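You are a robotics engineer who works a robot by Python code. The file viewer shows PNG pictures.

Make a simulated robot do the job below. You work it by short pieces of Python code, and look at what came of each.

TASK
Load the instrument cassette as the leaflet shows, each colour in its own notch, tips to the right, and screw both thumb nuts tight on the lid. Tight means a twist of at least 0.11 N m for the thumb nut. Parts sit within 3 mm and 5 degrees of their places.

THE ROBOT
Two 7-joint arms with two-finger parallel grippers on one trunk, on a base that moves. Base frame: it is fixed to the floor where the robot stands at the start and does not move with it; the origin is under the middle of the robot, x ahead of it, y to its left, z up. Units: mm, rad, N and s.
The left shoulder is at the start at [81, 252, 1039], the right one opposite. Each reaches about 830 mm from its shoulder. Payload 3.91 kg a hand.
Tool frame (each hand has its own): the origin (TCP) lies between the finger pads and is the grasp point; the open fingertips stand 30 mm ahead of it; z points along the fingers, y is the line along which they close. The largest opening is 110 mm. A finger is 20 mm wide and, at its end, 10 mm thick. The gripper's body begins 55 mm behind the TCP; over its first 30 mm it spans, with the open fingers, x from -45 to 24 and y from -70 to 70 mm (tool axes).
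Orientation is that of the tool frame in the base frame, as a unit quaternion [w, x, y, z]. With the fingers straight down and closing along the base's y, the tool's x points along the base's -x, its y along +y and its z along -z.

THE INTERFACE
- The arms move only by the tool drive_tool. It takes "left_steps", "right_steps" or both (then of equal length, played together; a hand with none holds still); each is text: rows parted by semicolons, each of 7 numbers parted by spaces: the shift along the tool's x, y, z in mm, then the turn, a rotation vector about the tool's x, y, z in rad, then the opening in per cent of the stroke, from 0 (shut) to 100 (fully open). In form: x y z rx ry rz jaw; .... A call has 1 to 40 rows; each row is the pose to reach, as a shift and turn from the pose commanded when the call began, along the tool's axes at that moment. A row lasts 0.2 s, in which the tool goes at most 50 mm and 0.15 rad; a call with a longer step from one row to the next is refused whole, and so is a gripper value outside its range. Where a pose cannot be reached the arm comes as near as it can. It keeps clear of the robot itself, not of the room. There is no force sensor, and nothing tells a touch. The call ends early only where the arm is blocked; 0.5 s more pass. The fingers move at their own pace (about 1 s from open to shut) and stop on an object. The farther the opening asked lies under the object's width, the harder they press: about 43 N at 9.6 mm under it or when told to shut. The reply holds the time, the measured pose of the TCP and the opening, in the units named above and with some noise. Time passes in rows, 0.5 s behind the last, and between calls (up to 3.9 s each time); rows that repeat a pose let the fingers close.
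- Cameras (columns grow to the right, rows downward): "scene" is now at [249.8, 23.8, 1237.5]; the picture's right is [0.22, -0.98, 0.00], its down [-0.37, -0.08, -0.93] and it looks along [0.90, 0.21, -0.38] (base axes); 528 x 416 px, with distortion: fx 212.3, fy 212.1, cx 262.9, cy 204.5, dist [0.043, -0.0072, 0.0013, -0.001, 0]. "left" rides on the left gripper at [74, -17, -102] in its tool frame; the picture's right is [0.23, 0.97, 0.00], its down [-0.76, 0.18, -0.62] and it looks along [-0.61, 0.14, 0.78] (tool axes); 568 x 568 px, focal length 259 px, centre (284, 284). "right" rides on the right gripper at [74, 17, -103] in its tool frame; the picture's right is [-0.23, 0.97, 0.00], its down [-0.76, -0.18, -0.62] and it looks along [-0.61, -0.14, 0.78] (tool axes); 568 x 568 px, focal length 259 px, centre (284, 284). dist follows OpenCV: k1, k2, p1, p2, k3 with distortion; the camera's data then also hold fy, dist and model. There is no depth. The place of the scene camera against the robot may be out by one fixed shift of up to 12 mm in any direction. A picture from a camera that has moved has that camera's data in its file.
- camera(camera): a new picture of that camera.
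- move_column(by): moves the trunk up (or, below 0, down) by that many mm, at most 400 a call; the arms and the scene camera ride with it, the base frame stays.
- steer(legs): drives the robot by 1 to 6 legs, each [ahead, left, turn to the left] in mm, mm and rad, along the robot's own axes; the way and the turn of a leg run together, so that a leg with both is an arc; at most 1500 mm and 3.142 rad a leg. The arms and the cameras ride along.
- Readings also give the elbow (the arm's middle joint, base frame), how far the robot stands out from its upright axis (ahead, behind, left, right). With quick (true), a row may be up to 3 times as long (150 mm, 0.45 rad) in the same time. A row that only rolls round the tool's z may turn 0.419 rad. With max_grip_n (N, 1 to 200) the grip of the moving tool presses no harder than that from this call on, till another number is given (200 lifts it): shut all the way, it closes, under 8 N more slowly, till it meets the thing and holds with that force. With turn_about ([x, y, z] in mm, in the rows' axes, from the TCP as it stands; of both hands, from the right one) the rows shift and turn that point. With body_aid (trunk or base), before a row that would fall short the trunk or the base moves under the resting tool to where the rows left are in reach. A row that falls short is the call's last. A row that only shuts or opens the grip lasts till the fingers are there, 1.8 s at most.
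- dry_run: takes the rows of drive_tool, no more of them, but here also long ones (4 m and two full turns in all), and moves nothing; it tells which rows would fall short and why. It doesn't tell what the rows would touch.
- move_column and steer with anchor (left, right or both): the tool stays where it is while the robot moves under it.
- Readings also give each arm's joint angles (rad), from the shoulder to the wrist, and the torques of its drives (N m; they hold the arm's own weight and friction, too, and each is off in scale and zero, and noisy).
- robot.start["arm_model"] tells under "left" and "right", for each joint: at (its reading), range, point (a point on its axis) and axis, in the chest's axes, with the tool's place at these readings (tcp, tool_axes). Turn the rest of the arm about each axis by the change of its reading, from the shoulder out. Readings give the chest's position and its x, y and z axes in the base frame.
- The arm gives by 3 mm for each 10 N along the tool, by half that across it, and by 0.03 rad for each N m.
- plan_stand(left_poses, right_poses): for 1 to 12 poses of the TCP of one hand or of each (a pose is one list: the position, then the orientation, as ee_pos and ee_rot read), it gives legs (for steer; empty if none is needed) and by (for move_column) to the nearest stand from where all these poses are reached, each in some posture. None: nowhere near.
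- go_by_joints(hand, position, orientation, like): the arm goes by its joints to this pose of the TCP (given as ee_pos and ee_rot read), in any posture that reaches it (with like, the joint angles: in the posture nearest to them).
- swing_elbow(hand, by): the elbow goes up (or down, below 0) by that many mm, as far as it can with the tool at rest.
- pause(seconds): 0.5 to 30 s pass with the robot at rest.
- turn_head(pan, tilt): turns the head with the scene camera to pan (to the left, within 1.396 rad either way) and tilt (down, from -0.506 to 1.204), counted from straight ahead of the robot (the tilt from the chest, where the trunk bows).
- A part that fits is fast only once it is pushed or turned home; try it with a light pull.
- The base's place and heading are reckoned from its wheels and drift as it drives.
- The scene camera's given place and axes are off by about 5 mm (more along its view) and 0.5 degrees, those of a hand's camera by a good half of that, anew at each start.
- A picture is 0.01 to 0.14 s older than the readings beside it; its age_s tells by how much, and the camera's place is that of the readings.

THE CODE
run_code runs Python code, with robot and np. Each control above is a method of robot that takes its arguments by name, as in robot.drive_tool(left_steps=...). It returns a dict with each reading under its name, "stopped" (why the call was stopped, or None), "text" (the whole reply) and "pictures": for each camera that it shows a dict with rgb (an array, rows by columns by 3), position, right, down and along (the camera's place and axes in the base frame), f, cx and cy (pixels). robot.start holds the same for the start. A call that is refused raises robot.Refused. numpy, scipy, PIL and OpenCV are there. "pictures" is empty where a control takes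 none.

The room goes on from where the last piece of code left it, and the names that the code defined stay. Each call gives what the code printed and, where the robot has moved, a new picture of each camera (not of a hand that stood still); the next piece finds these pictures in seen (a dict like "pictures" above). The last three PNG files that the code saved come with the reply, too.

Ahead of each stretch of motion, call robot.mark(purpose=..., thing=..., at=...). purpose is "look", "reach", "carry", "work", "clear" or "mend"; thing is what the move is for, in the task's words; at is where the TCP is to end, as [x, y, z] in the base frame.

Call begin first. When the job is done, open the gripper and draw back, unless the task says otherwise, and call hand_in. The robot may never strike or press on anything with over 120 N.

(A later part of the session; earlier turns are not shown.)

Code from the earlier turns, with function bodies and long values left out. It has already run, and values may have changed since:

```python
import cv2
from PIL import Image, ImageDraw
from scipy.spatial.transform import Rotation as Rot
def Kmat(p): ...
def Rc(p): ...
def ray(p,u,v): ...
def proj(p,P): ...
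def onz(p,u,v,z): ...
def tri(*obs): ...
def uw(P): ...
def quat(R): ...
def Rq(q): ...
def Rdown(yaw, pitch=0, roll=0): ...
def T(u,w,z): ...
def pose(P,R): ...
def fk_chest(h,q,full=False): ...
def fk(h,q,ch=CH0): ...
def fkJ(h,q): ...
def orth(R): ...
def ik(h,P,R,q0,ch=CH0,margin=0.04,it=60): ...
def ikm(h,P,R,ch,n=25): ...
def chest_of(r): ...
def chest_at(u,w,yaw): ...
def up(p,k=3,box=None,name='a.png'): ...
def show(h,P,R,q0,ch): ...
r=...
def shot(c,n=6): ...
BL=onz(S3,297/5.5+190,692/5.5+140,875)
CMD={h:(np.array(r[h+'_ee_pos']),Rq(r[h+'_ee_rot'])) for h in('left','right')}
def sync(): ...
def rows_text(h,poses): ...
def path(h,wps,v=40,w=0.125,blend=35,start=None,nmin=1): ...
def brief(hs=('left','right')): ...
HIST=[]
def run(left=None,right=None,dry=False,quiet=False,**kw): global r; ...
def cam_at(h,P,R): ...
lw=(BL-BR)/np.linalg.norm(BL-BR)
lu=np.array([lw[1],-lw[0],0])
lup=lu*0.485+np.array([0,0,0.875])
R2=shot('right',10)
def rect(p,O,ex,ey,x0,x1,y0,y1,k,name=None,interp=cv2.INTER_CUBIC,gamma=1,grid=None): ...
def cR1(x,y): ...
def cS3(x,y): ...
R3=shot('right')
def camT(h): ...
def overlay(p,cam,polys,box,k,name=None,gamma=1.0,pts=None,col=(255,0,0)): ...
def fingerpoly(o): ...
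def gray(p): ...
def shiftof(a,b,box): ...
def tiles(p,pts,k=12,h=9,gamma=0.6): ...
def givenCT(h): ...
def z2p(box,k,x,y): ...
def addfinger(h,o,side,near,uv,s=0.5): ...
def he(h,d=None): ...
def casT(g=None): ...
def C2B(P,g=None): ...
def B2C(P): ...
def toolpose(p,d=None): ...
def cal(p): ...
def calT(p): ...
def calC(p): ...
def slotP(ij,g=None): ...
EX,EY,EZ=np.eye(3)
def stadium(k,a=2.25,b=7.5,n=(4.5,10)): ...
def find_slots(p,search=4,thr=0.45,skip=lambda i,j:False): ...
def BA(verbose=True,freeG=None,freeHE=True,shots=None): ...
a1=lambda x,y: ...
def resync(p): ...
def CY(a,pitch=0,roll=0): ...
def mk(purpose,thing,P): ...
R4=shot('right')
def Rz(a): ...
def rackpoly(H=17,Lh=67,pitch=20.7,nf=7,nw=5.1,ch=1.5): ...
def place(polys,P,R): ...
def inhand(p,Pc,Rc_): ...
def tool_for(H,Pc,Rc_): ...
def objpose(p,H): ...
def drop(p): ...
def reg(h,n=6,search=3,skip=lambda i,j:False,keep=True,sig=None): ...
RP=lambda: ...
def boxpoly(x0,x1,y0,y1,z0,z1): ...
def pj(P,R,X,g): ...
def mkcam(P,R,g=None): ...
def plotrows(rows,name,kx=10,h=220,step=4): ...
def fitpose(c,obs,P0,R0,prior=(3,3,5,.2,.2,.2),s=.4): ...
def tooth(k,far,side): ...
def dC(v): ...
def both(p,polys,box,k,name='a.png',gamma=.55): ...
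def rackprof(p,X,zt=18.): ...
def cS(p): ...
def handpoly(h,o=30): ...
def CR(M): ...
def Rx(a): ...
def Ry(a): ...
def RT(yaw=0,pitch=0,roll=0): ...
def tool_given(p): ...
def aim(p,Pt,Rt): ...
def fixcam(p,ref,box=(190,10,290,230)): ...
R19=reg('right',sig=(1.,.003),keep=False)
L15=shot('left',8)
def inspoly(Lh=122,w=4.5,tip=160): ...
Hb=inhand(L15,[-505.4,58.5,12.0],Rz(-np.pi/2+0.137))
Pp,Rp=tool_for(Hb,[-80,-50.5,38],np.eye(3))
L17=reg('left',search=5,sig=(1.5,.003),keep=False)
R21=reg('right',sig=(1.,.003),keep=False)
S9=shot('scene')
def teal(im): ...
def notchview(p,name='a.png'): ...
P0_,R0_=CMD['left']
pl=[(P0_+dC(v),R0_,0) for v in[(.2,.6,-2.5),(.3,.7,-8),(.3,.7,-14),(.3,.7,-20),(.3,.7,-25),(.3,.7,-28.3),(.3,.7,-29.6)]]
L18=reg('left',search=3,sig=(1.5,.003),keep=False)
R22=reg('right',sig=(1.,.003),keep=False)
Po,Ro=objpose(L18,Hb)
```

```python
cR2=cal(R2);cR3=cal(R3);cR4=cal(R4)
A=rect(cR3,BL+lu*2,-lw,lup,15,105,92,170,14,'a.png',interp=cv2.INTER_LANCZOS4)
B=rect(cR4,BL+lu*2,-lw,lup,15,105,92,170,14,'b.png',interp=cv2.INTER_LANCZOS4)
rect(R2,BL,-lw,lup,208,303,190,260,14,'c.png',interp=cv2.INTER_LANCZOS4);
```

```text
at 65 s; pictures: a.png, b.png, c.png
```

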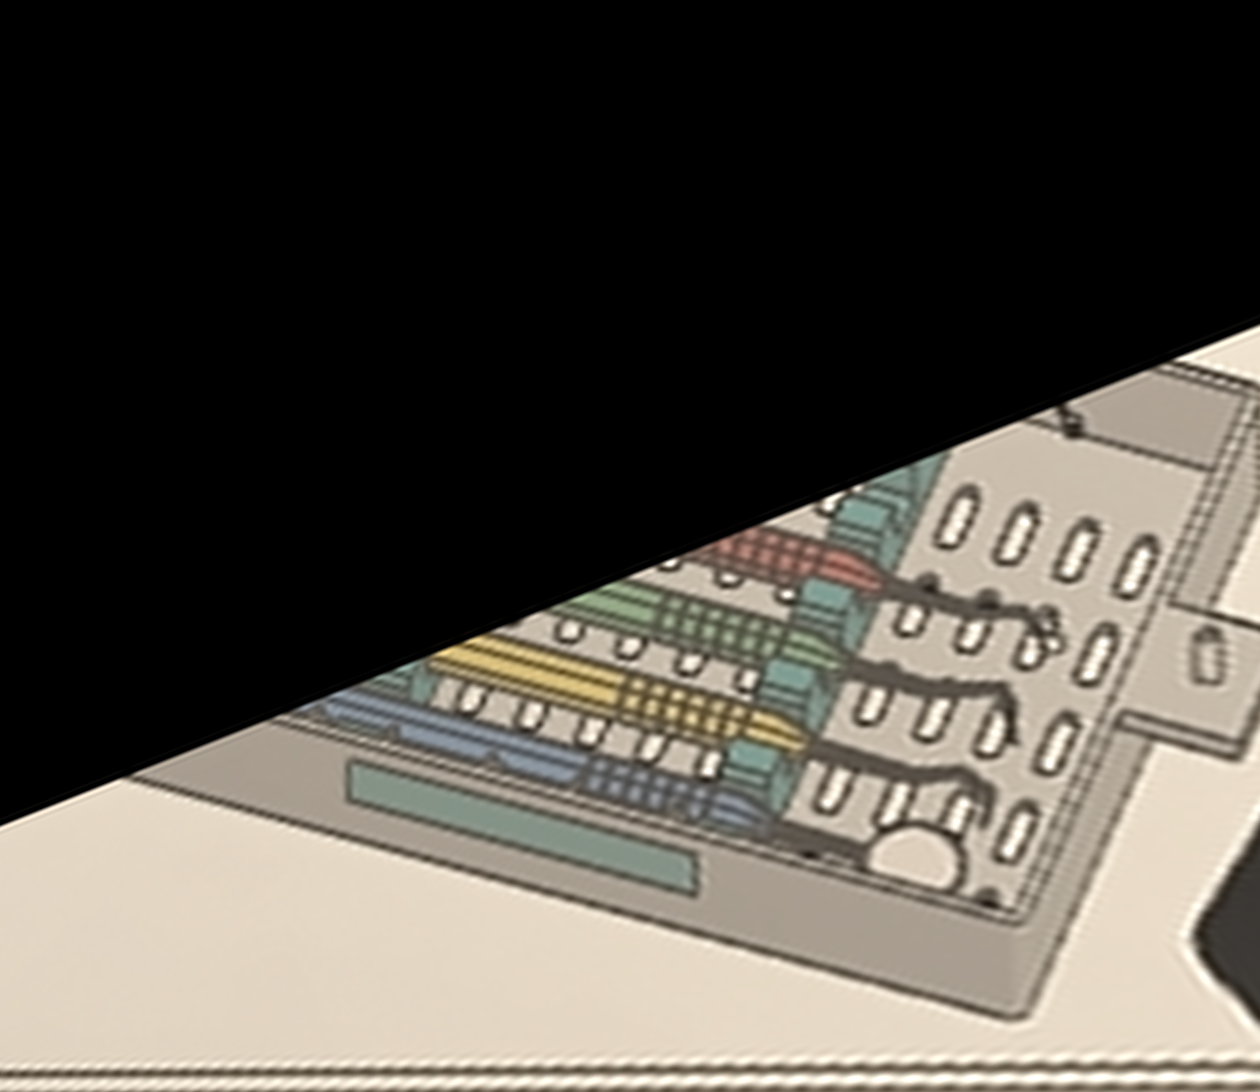

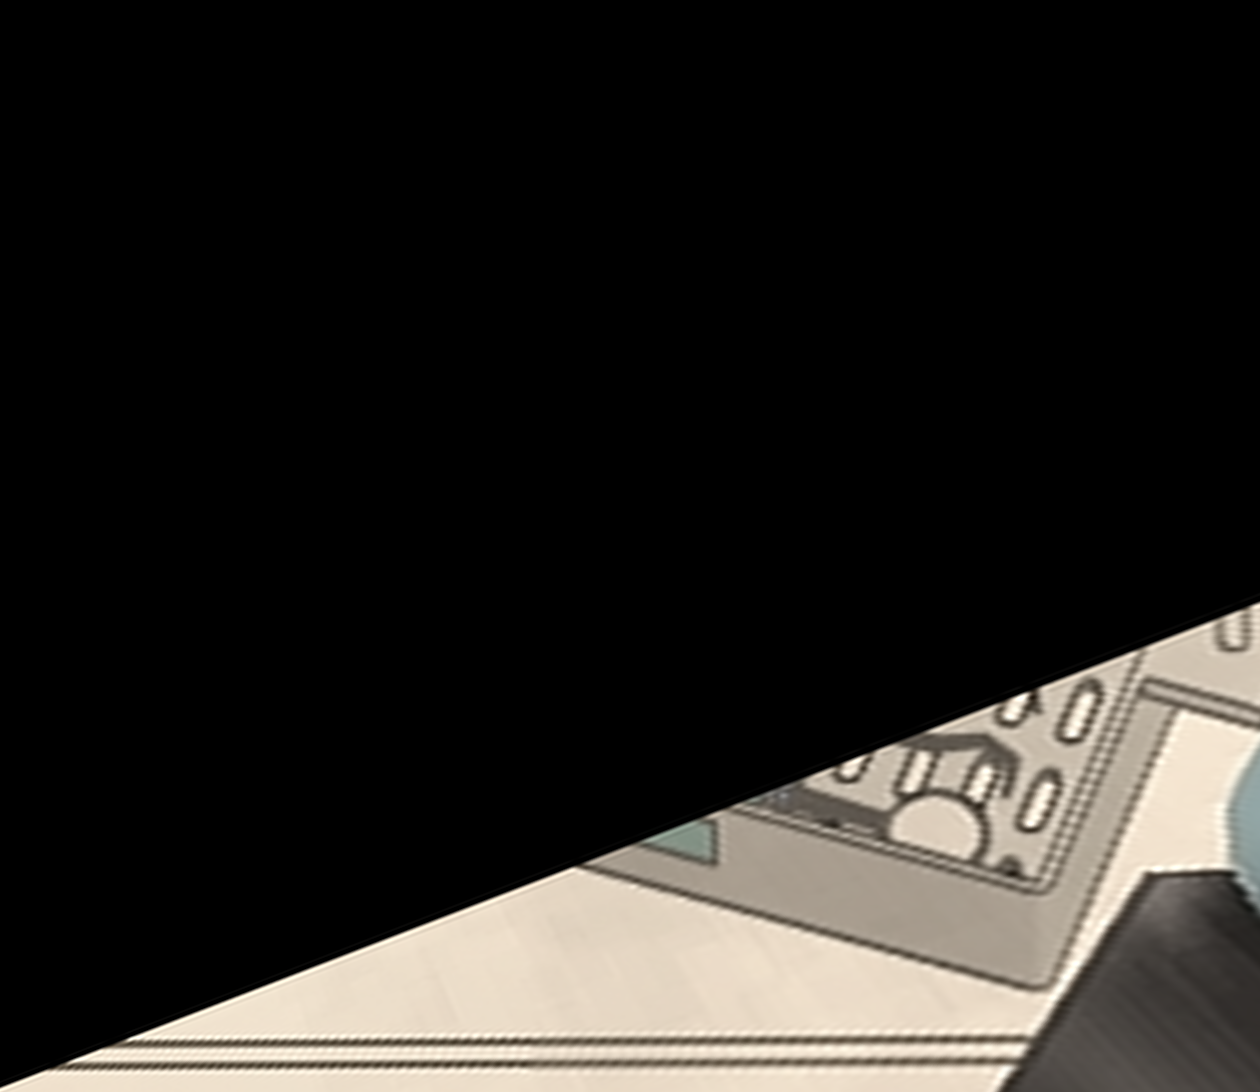

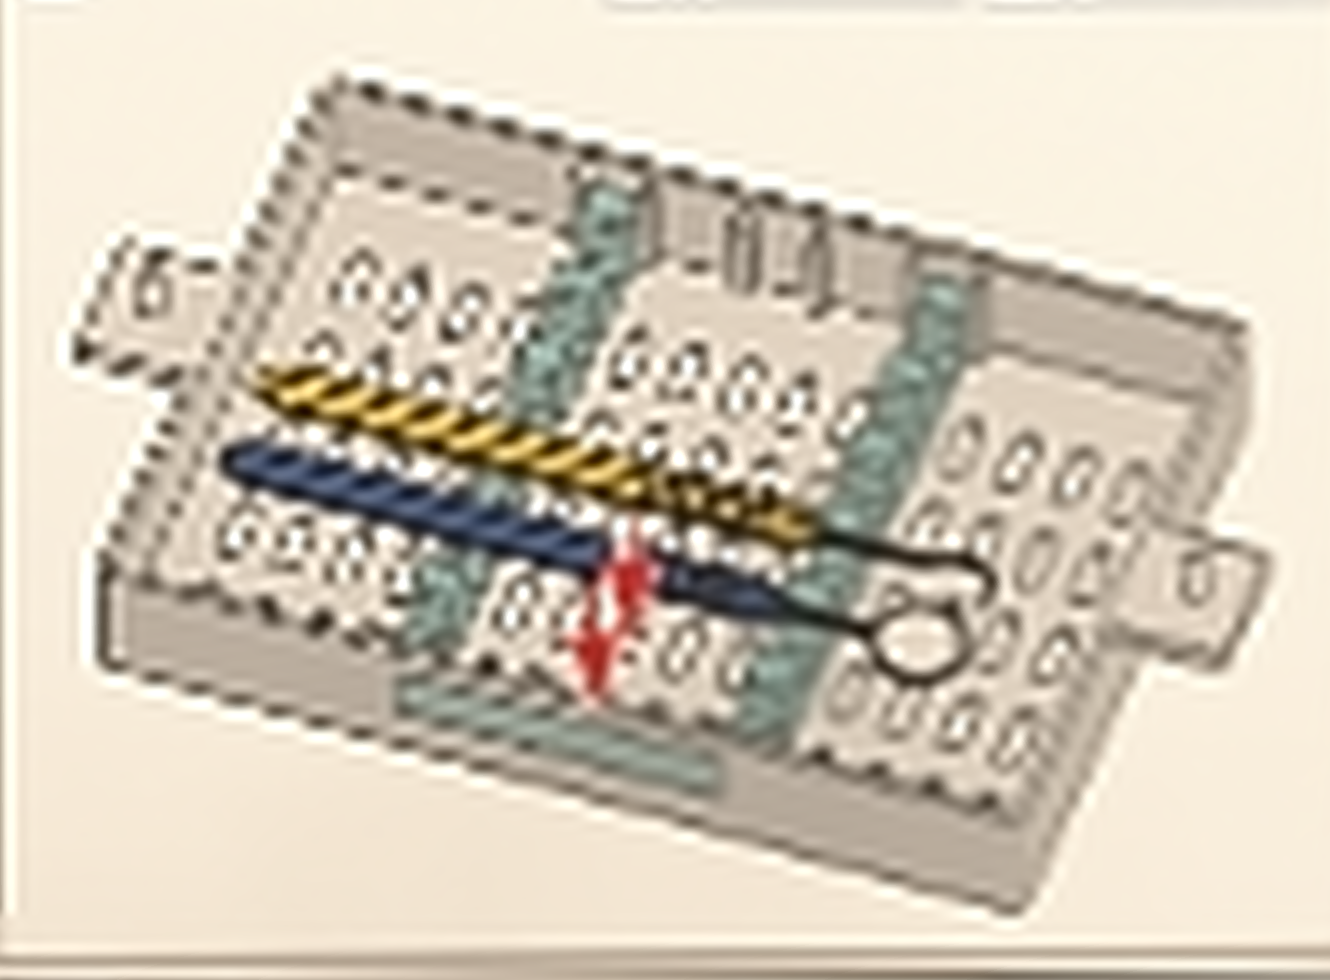

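```python
cmd15=[h[0]['left'] for h in HIST if h[1]['time']==L15['r']['time']][0];L15['cmd']=cmd15
BUTT=dict(yellow=(-599.3,43.7),red=(-568.4,52.3),orange=(-537.6,60.7),purple=(-474.9,65.7),green=(-444.1,74.5))
AX_=np.array([np.sin(.137),-np.cos(.137),0])
def grasp_cmd(name,s,z=40.0):
    X=np.array([*BUTT[name],z])+s*AX_;return aim(L15,C2B(X),RT(-np.pi+.137))
def release_and_reach(name,s,dy=0.,jaw=10.6,z=40.0):
    P0_,R0_=CMD['left'];Pq=P0_+dC([0,dy,0])
    rel=[(P0_,R0_,jaw),(Pq,R0_,jaw),(Pq+[0,0,4],R0_,jaw),(Pq+[0,0,13],R0_,jaw),(Pq+[0,0,27],R0_,jaw)]
    Pg,Rg=grasp_cmd(name,s,z);X=B2C(Pg);X0=B2C(Pq)
    wp=[(Pq+dC([-25,0,62]),RT(-1.65),15),(C2B([-300,max(25,X0[1]*.5+15),120]),RT(-2.3),19),(Pg+dC([30,4,70]),RT(-2.92),19),(Pg+[0,0,38],Rg,19),(Pg+[0,0,14],Rg,19)]
    pl=path('left',wp,v=42,w=.14,start=rel[-1],blend=30)
    return rel+pl+[(Pg+[0,0,6],Rg,19),(Pg+[0,0,1.5],Rg,19),(Pg,Rg,19)],Pg
pl,Pg=release_and_reach('yellow',62,0.4)
print(np.array([B2C(x[0]) for x in pl]).round().T)
run(left=pl,dry=True)
mk('reach','yellow instrument',Pg);run(left=pl)
L19=shot('left');R23=reg('right',sig=(1.,.003),keep=False);print(B2C(toolpose(L19)[0]))
def gview(p,name='a.png',z=26.3):
    return rect(calT(p),np.array([0,0,z]),EY,-EX,-45,45,-80,58,7,name,grid=5)
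gview(L19);rect(calC(R23),np.array([0,0,10.5]),EX,EY,-90,90,-72,-25,9,'b.png',grid=5,gamma=.8);
```

```text
[[ -74.  -74.  -74.  -74.  -74.  -82. -108. -146. -183. -220. -259. -297. -336. -376. -416. -457. -496. -536. -571. -589. -591. -591. -591. -591.]
 [ -50.  -50.  -50.  -50.  -50.  -50.  -45.  -32.  -18.   -5.   10.   21.   20.   14.    8.    2.   -4.  -10.  -15.  -17.  -18.  -18.  -18.  -18.]
 [  36.   36.   40.   49.   63.   74.   96.  103.  107.  111.  115.  119.  118.  117.  115.  113.  112.  110.   96.   66.   53.   45.   40.   39.]]
24 rows: every row is in reach
NOTE ["left joints allow a turn about the tool's z of: [0.349, -5.585]"]
left t 70.2 P [481.9 458.8 920.5] dev [ 0.503 -0.048  0.059] rot dev [0.002 0.002 0.001] open 21.1 
   q [1.525, 1.819, -1.766, 2.098, 1.389, -1.143, -2.543] tq [2.59, 5.03, 7.17, 1.79, -0.2, 0.0, 0.04] elbow [209.9, 513.1, 1241.9]
reg right 28 slots rms 0.21 corr [-1.12   0.65  -0.474] [-2.125  0.549  0.132] tool [194.016  48.142 138.247] vs cmd [-1.21   0.201 -1.574] [-1.954  3.108  2.795]
[-590.222  -17.324   38.739]
at 70 s; pictures: scene, left, a.png, b.png
```

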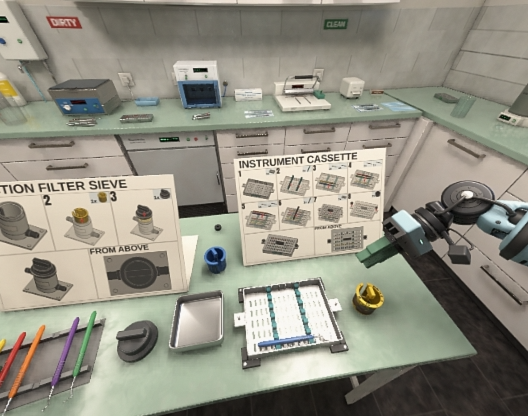

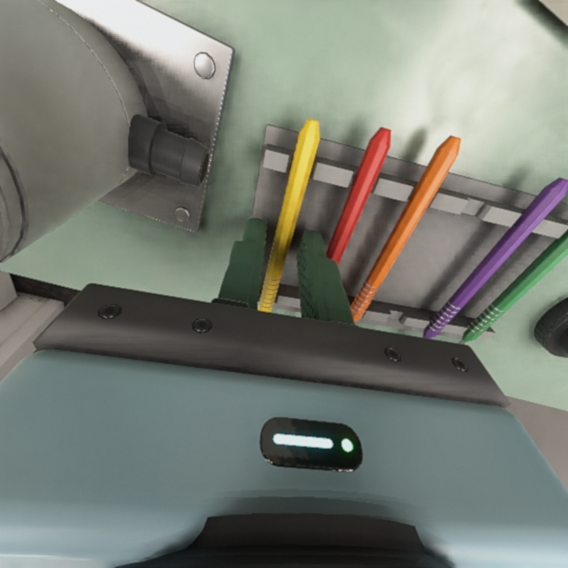

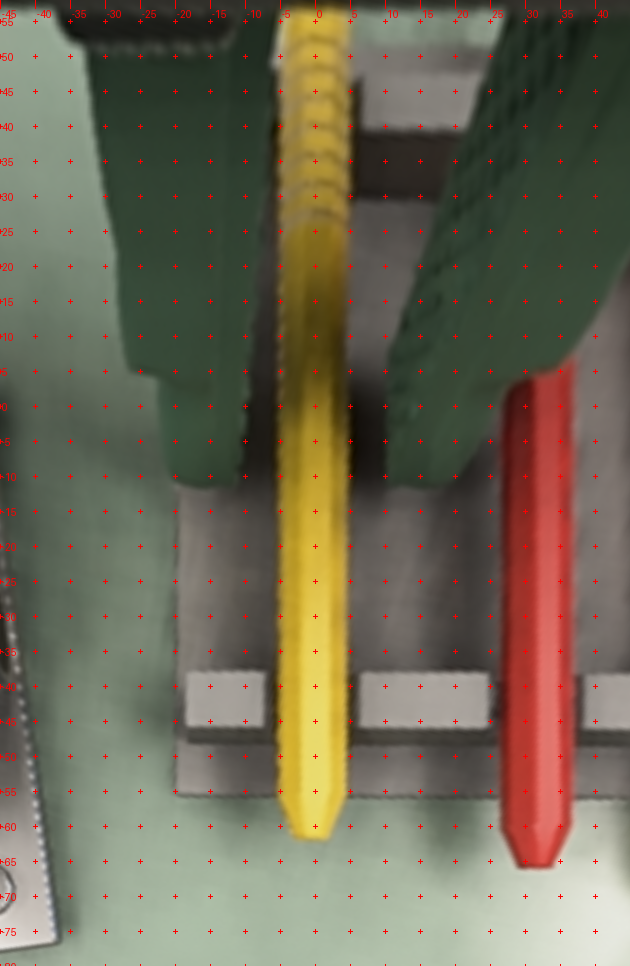

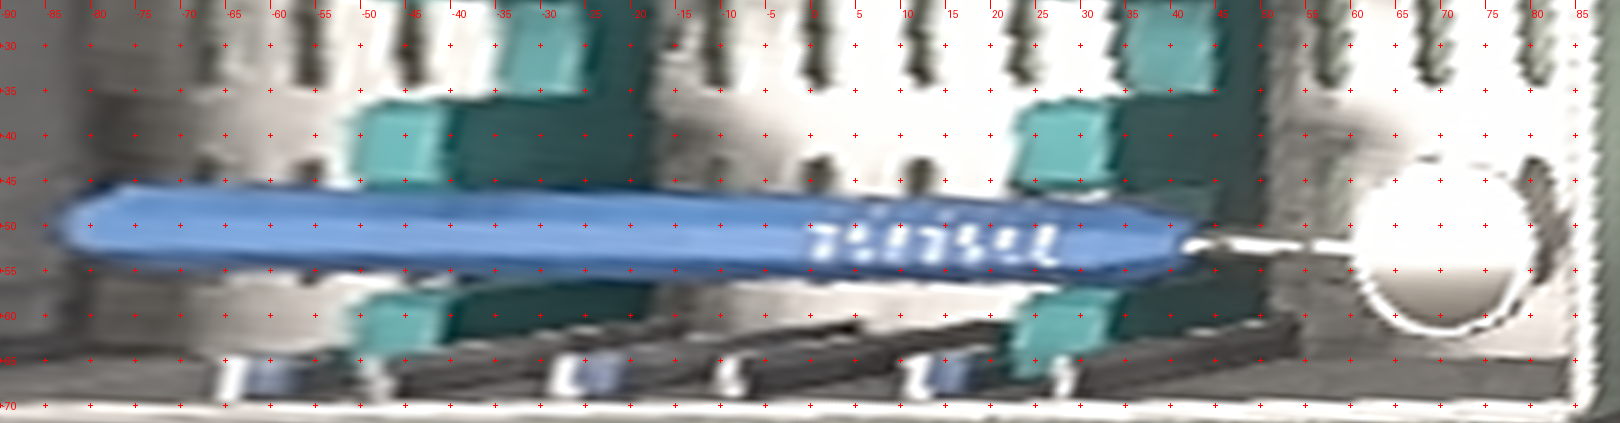

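```python
NOTCH=dict(blue=-51.0,yellow=-30.2,green=-9.4,red=11.4,purple=32.2,orange=53.0);XB=-77.6
RH=np.diag([-1.,1,-1])
PLACE_ERR=[dC([0.9,-0.5,1.9])]
def grip_and_carry(name,xb,zt=26.3,hover=33,dy=0.):
    global Hi
    P0_,R0_=CMD['left'];mk('reach',name+' instrument',P0_);run(left=[(P0_,R0_,0)],max_grip_n=16,quiet=True);print('opening',r['left_opening'])
    if not 7<r['left_opening']<9.8:return False
    Hi=(np.array([xb,0,zt]),RH)
    Pp,Rp=tool_for(Hi,[XB,NOTCH[name]+dy,hover],np.eye(3));Pp=Pp-PLACE_ERR[-1];X=B2C(Pp)
    st=(P0_+[0,0,6],R0_,0)
    pl=[st]+path('left',[(P0_+[0,0,45],R0_,0),(P0_+dC([45,10,76]),RT(-2.85),0),(C2B([-325,max(28,X[1]),122]),RT(-2.3),0),(Pp+dC([-75,max(0,-X[1]*.3),42]),RT(-1.7),0),(Pp+[0,0,20],Rp,0),(Pp,Rp,0)],v=42,w=.14,start=st,blend=30)
    mk('carry',name+' instrument into its notch',Pp);run(left=pl);return True
def hoverlook(name):
    global Lh_,Rh_,Po,Ro
    Lh_=reg('left',search=4,sig=(1.5,.003),keep=False);Rh_=rightlook()
    Po,Ro=objpose(Lh_,Hi);print('butt',Po,'tilt/yaw',Rot.from_matrix(Ro).as_rotvec(),'at racks',Po+Ro@[42,0,0],Po+Ro@[113,0,0])
    y=NOTCH[name];im=rect(Rh_,np.array([0,0,Po[2]]),EX,EY,-90,90,y-18,y+18,9,grid=5,gamma=.8)
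    im2=rect(Rh_,np.array([0,0,17]),EX,EY,-90,90,y-18,y+18,9,grid=5,gamma=.8)
    Image.fromarray(np.vstack([im,im2])).save('a.png');up(Lh_,4,(140,90,440,330),'b.png')
CREF=calC(R19)
def rightlook():
    p=shot('right');g0=gray(R19);g1=gray(p)
    m=np.zeros((568,568),np.uint8)
    for poly in([(99,-69,-1),(99,69,-1),(97,69,25),(97,-69,25)],[(97,-13,25),(125,-13,20),(125,14,20),(97,14,25)],[(-99,-69.5,25),(99,-69.5,25),(99,-66,25),(-99,-66,25)],[(-99,70.5,25),(99,70.5,25),(99,67,25),(-99,67,25)]):
        cv2.fillPoly(m,[np.round(proj(CREF,poly)).astype(np.int32)],255)
    m=cv2.dilate(m,np.ones((5,5),np.uint8))
    hp=lambda g:(np.log(g+20)-cv2.GaussianBlur(np.log(g+20),(0,0),3)).astype(np.float32)
    w=np.eye(2,3,dtype=np.float32);cc,w=cv2.findTransformECC(hp(g1),hp(g0),w,cv2.MOTION_EUCLIDEAN,(3,100,1e-6),m,3)
    q=dict(CREF);q['f32']=cv2.warpAffine(p['f32'],w,(568,568),flags=cv2.INTER_CUBIC);q['rgb']=np.clip(q['f32'],0,255).astype(np.uint8)
    print('right view shift',(w@[280,120,1]-[280,120]).round(2),'cc',round(cc,2));return q
if grip_and_carry('yellow',61.7):hoverlook('yellow')
```

```text
NOTE ["left joints allow a turn about the tool's z of: [0.349, -5.585]"]
opening 8.0
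NOTE ["left joints allow a turn about the tool's z of: [3.316, -2.793]"]
left t 75.6 P [ 560.2 -110.5  940.2] dev [ 0.013 -0.798  1.345] rot dev [ 0.003  0.003 -0.002] open 8.0 
   q [1.497, 0.12, -1.616, 1.864, 1.264, -1.581, 0.325] tq [14.22, -1.38, 8.55, 2.7, -0.13, 0.05, -0.01] elbow [584.5, 197.2, 1133.7]
reg left 27 slots rms 0.22 corr [0.72  0.667 1.248] [-1.448 -1.346  0.225] tool [-16.392 -29.629  58.715] vs cmd [0.408 0.071 1.315] [-0.847  1.464 -1.239]
right view shift [ 0.42 -0.15] cc 0.9
butt [-78.13  -29.575  32.506] tilt/yaw [-0.001  0.001 -0.001] at racks [-36.13  -29.627  32.444] [ 34.87  -29.715  32.34 ]
at 76 s; pictures: scene, left, a.png, b.png
```

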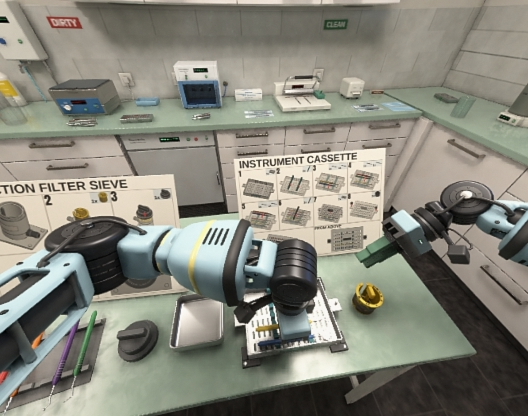

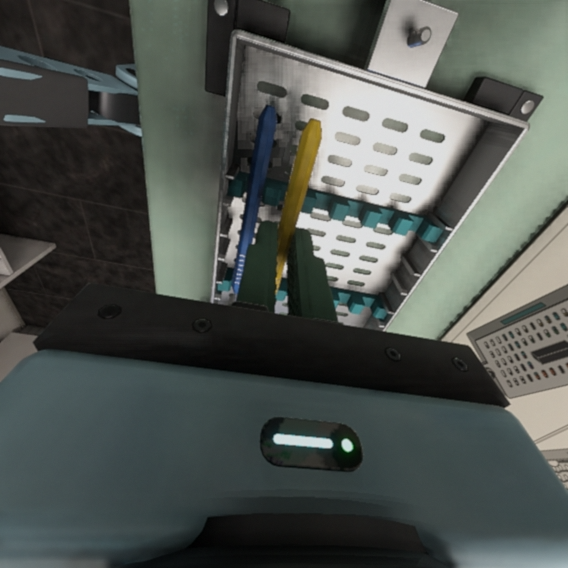

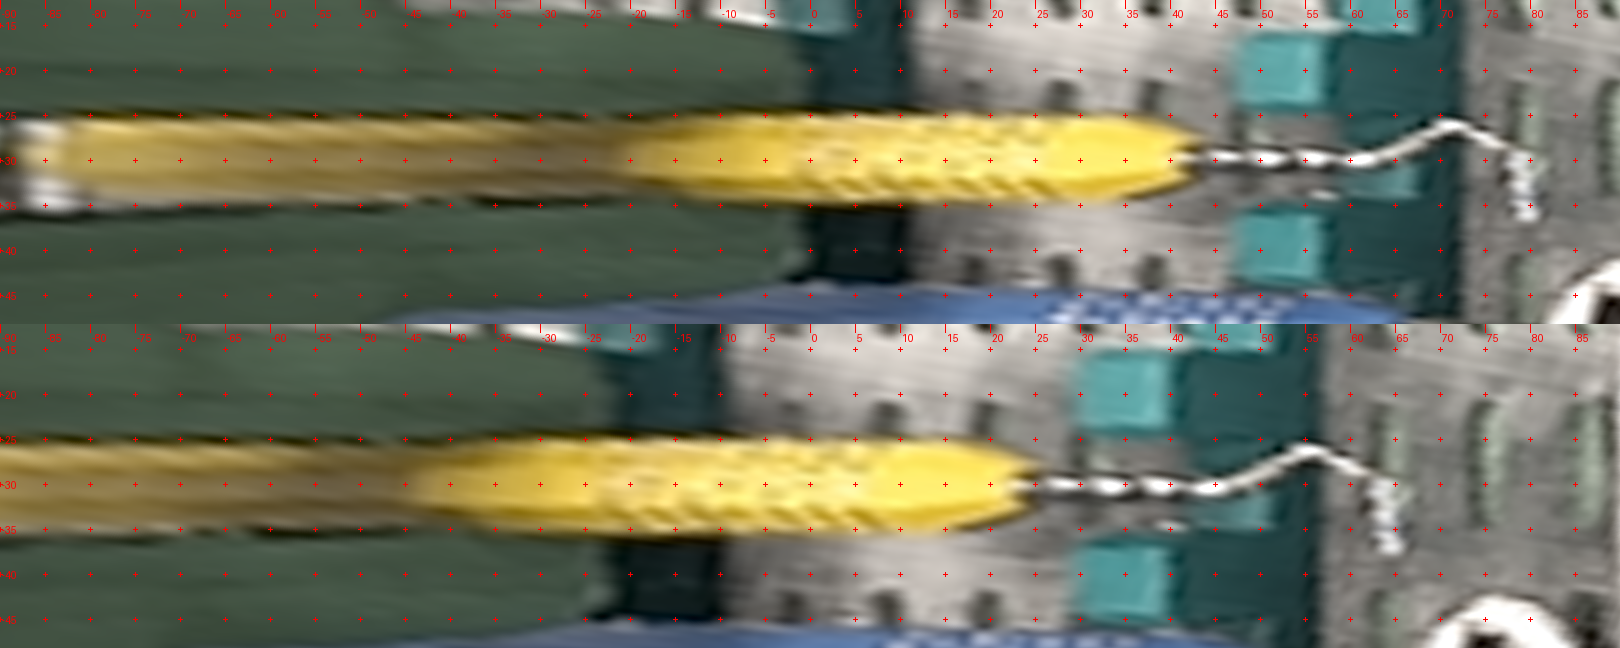

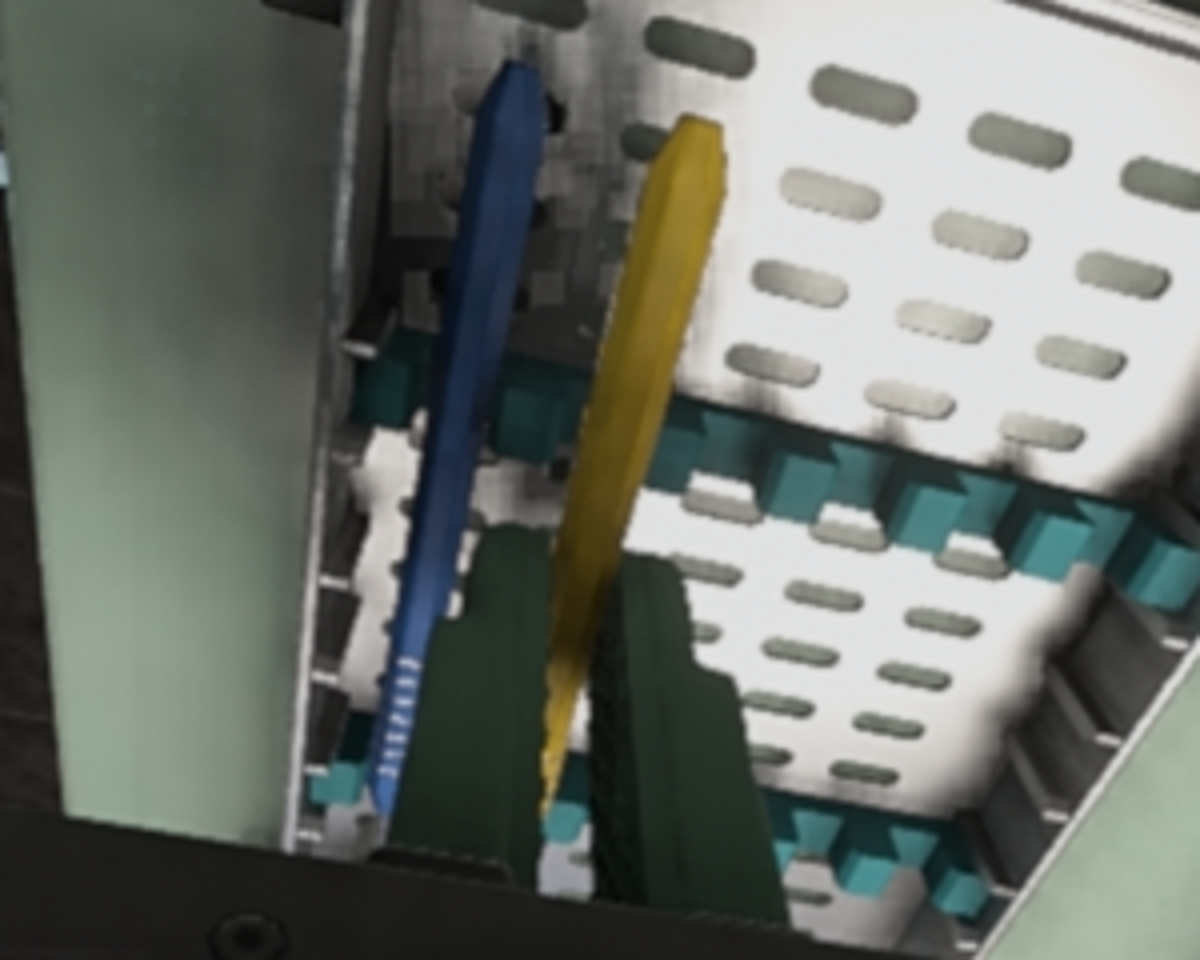

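```python
def lower(name,dx,dy,dz,dyaw=0.):
    global Ls_
    P0_,R0_=CMD['left'];R1_=Rz(dyaw)@R0_;z0=B2C(toolpose(Lh_)[0])[2]
    pl=[(P0_+dC([dx*a,dy*a,dz*s]),R1_,0) for a,s in((.8,.12),(1,.38),(1,.62),(1,.82),(1,.95),(1,1))]
    mk('carry',name+' instrument into its notch',pl[-1][0]);run(left=pl,quiet=True)
    Ls_=reg('left',search=3,sig=(1.5,.003),keep=False);P,R=objpose(Ls_,Hi);print('seated butt',P,Rot.from_matrix(R).as_rotvec(),'tq',r['left_joint torques'])
    return (not r['stopped']) and abs(P[2]-11)<1.8
def next_pick(name,s,dy,jaw=10.3,z=40.0):
    global Lg_,Rg_
    pl,Pg=release_and_reach(name,s,dy,jaw,z);mk('reach',name+' instrument',Pg);run(left=pl)
    Lg_=shot('left');Rg_=rightlook();print(B2C(toolpose(Lg_)[0]));gview(Lg_,'b.png')
    rect(Rg_,np.array([0,0,10.5]),EX,EY,-90,90,-72,72,7,'c.png',grid=10,gamma=.8)
if lower('yellow',0,-0.4,-21.2):next_pick('green',62,0.5)
rect(calC(Ls_),np.array([0,0,10.5]),EX,EY,-100,20,-72,0,10,'a.png',grid=5,gamma=.7);
```

```text
NOTE ["left joints allow a turn about the tool's z of: [3.316, -2.967]"]
reg left 25 slots rms 0.26 corr [0.659 0.321 0.476] [-1.095 -1.173 -0.112] tool [-16.812 -29.564  37.54 ] vs cmd [-0.012  0.536  1.34 ] [-2.178 -1.136 -2.414]
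seated butt [-78.482 -29.472  11.17 ] [-0.002 -0.001 -0.002] tq [14.44, -0.85, 8.22, 2.33, -0.58, -0.13, -0.04]
NOTE ["left joints allow a turn about the tool's z of: [0.873, -4.887]"]
left t 82.0 P [536.1 309.2 920.4] dev [-0.247 -1.269 -0.041] rot dev [-0.002  0.001  0.003] open 20.2 
   q [1.438, 1.457, -1.648, 2.276, 1.25, -1.269, -1.986] tq [6.66, 4.52, 6.73, 2.08, -0.19, -0.03, 0.01] elbow [324.3, 511.5, 1211.3]
right view shift [ 0.01 -0.13] cc 0.99
[-434.749   12.299   38.354]
at 82 s; pictures: scene, left, b.png, c.png, a.png
```

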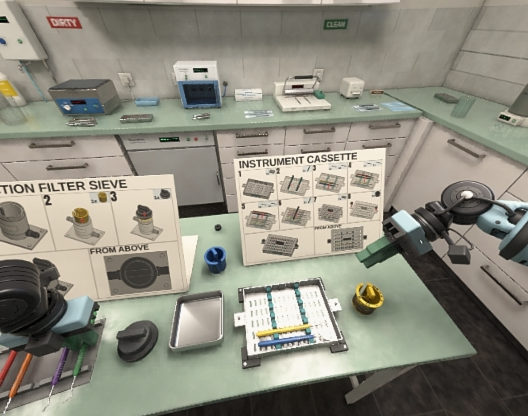

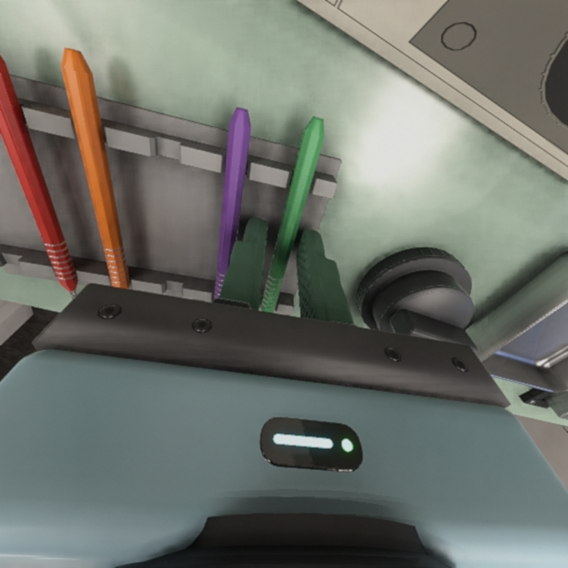

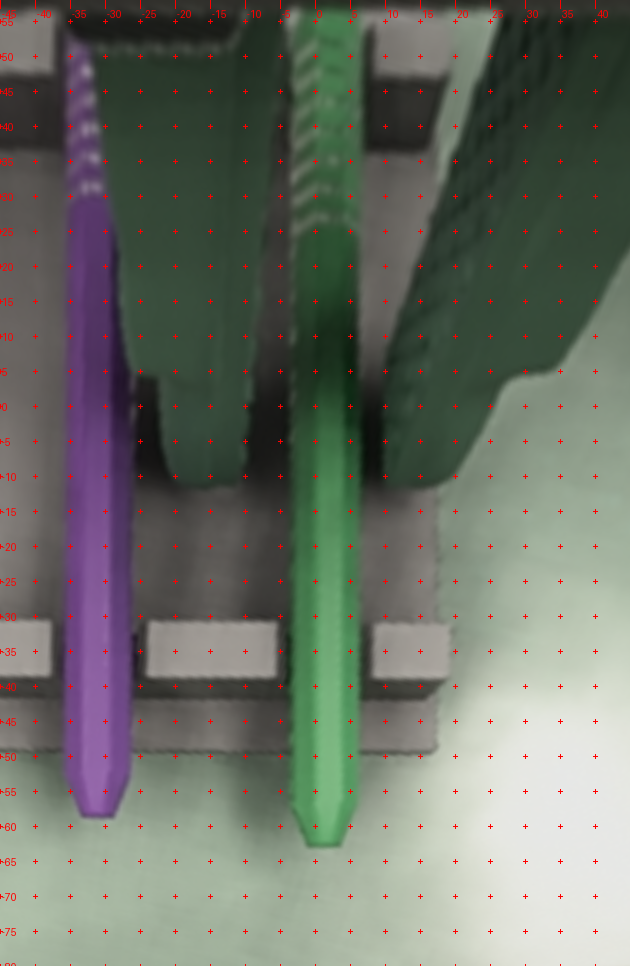

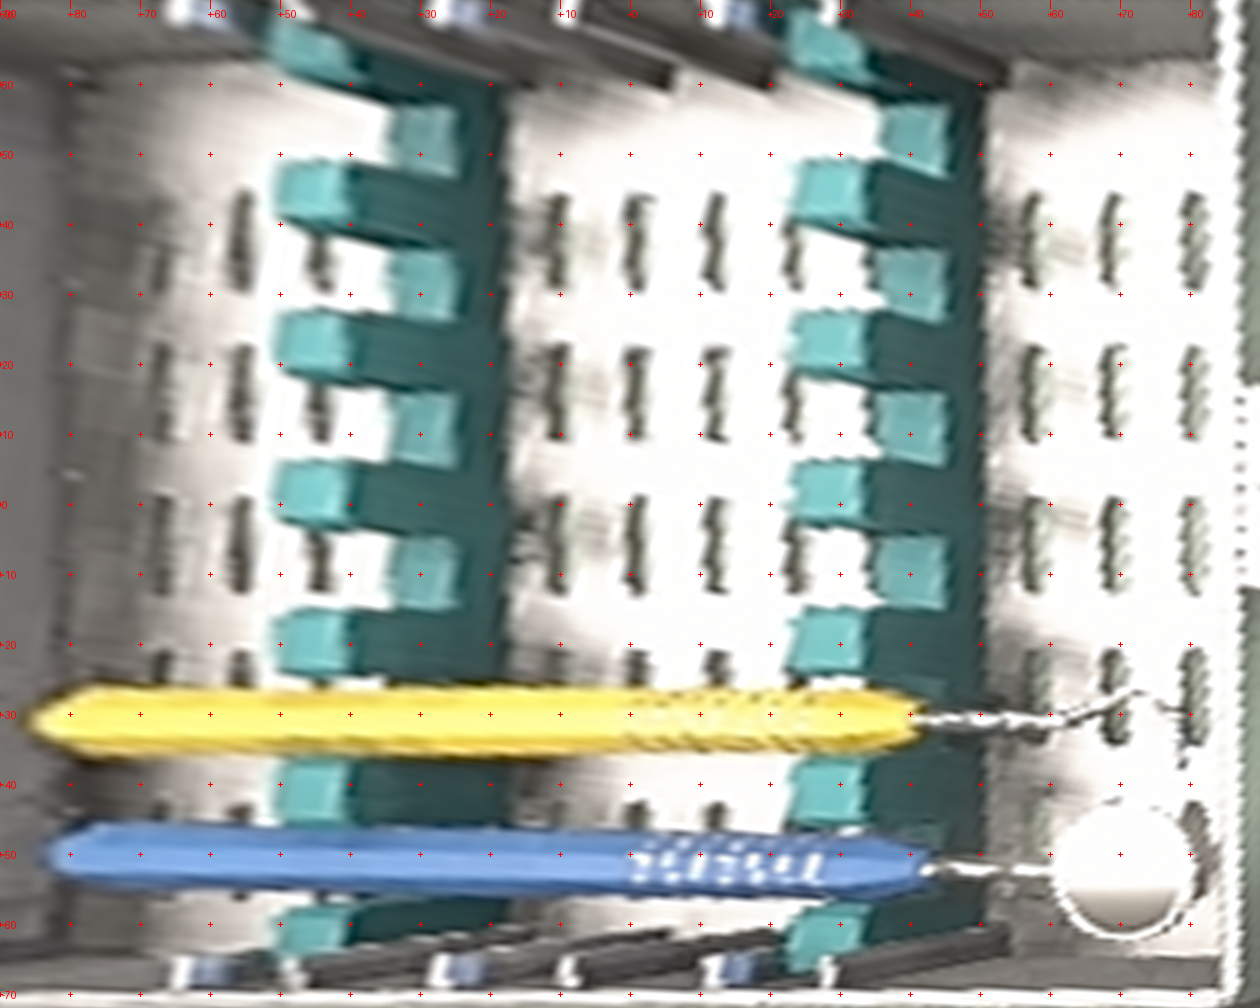

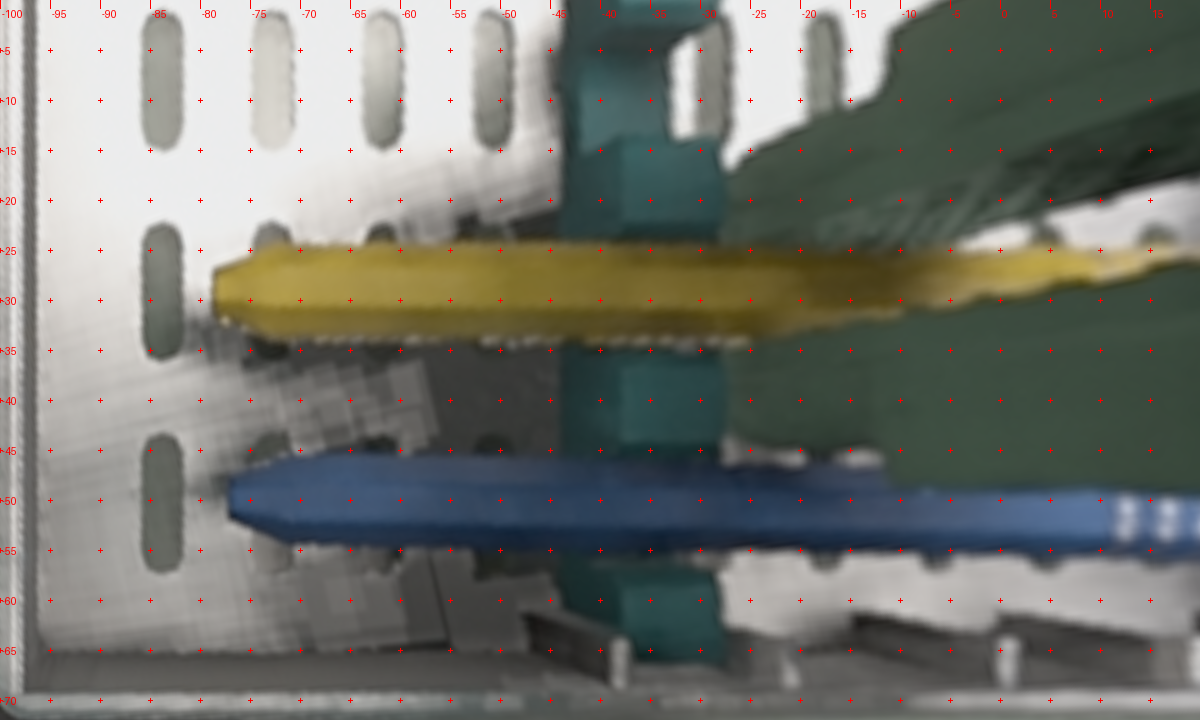

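```python
PLACE_ERR.append(dC([0.1,0.5,1.4]))
if grip_and_carry('green',62.6,zt=25.2,dy=0.1):hoverlook('green')
```

```text
NOTE ["left joints allow a turn about the tool's z of: [0.873, -4.887]"]
opening 8.2
NOTE ["left joints allow a turn about the tool's z of: [3.316, -2.967]"]
left t 87.0 P [ 583.2 -107.   938. ] dev [ 3.094  1.235 -0.255] rot dev [ 0.003 -0.003 -0.002] open 8.2 
   q [1.51, 0.129, -1.618, 1.805, 1.272, -1.559, 0.26] tq [14.03, -0.73, 8.67, 2.74, -0.24, -0.06, 0.0] elbow [585.0, 198.9, 1142.3]
reg left 19 slots rms 0.26 corr [-0.388  1.1   -0.248] [-0.255 -0.53  -0.372] tool [-15.464  -7.449  56.105] vs cmd [-0.364  2.351 -0.695] [ 3.003  1.761 -1.461]
right view shift [ 0.41 -0.25] cc 0.9
butt [-78.108  -7.282  31.016] tilt/yaw [ 0.003  0.002 -0.001] at racks [-36.108  -7.343  30.942] [34.892 -7.447 30.816]
at 87 s; pictures: scene, left, a.png, b.png
```

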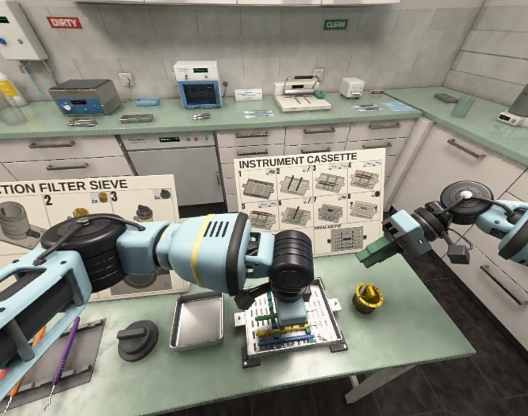

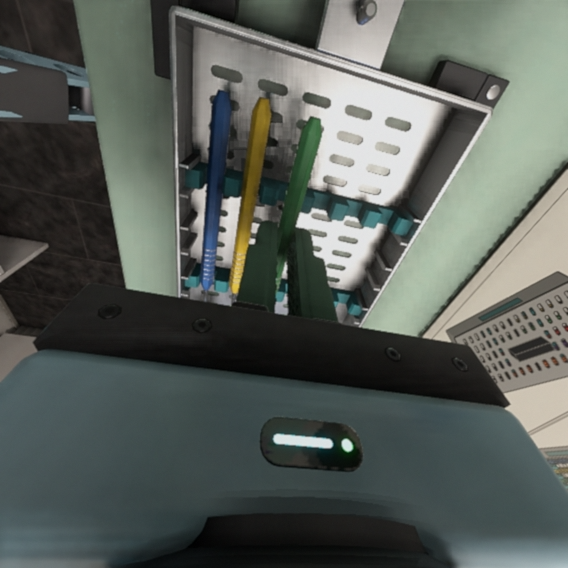

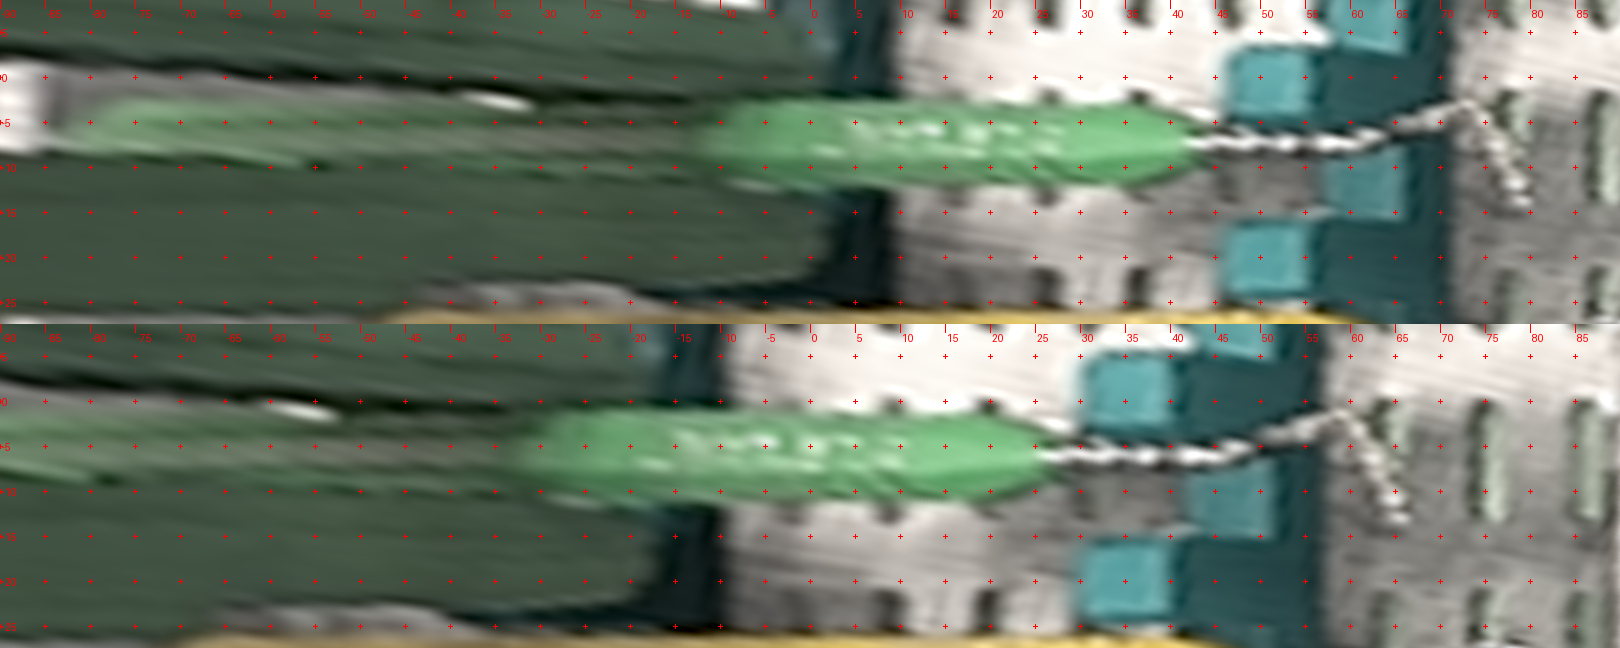

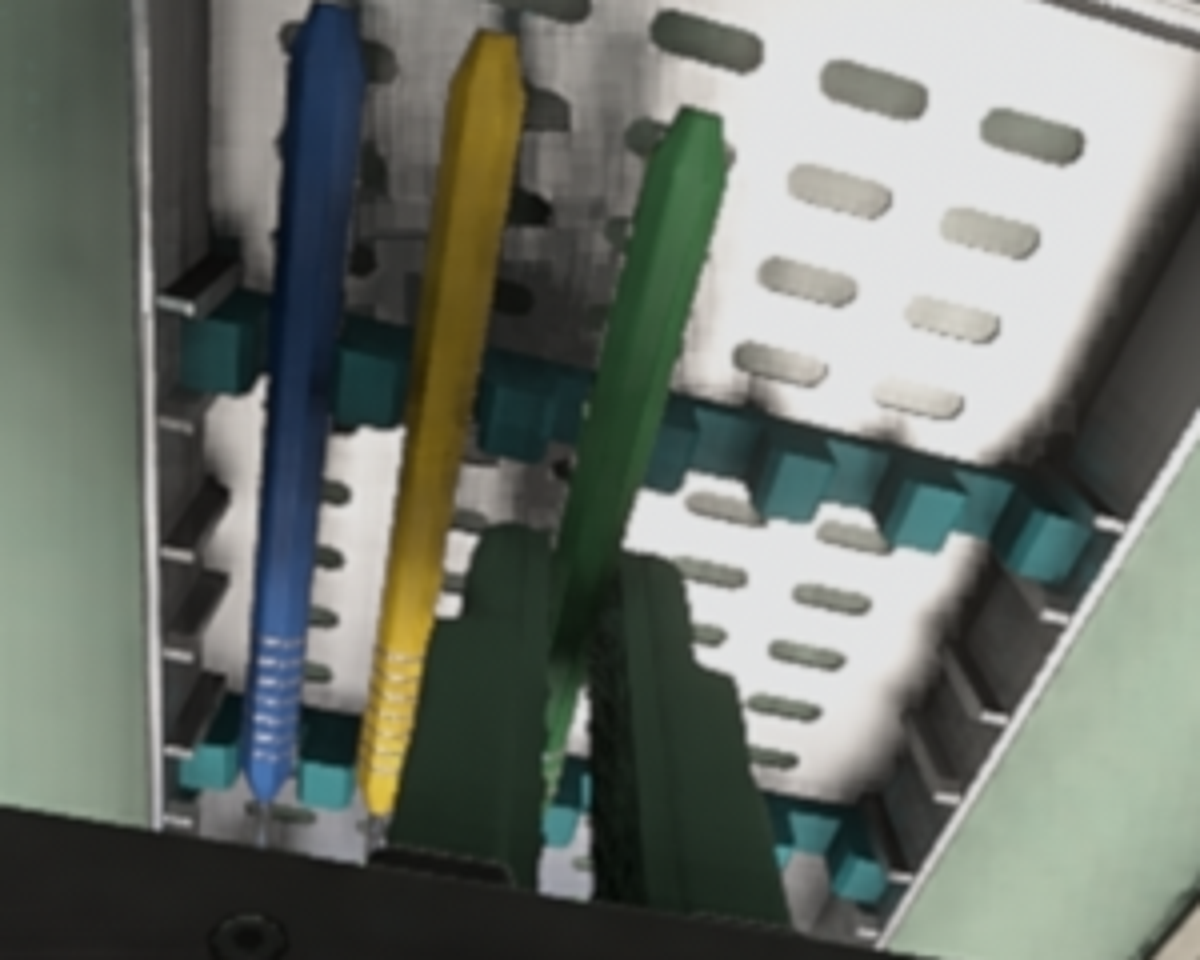

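```python
if lower('green',0.6,-2.0,-19.6):next_pick('red',62,0.5,z=40.8)
rect(calC(Ls_),np.array([0,0,10.5]),EX,EY,-100,20,-72,20,9,'a.png',grid=5,gamma=.7);
```

```text
NOTE ["left joints allow a turn about the tool's z of: [3.316, -2.967]"]
reg left 19 slots rms 0.24 corr [-0.177  0.146  0.82 ] [-0.869 -1.027 -0.95 ] tool [-14.368 -11.093  37.129] vs cmd [ 0.132  0.707 -0.071] [ 0.945 -5.082 -0.336]
seated butt [-76.84  -11.048  11.611] [ 0.001 -0.005 -0.   ] tq [14.28, -1.51, 8.25, 3.49, -0.07, -0.11, 0.01]
NOTE ["left joints allow a turn about the tool's z of: [0.524, -5.411]"]
left t 93.7 P [495.6 430.  923.4] dev [0.826 0.303 2.159] rot dev [-0.002 -0.001  0.003] open 19.9 
   q [1.484, 1.77, -1.71, 2.152, 1.365, -1.154, -2.431] tq [3.06, 4.84, 6.97, 1.94, -0.22, 0.05, 0.06] elbow [228.2, 511.9, 1240.6]
right view shift [ 0.2  -0.31] cc 0.97
[-560.125   -8.851   40.61 ]
at 94 s; pictures: scene, left, b.png, c.png, a.png
```

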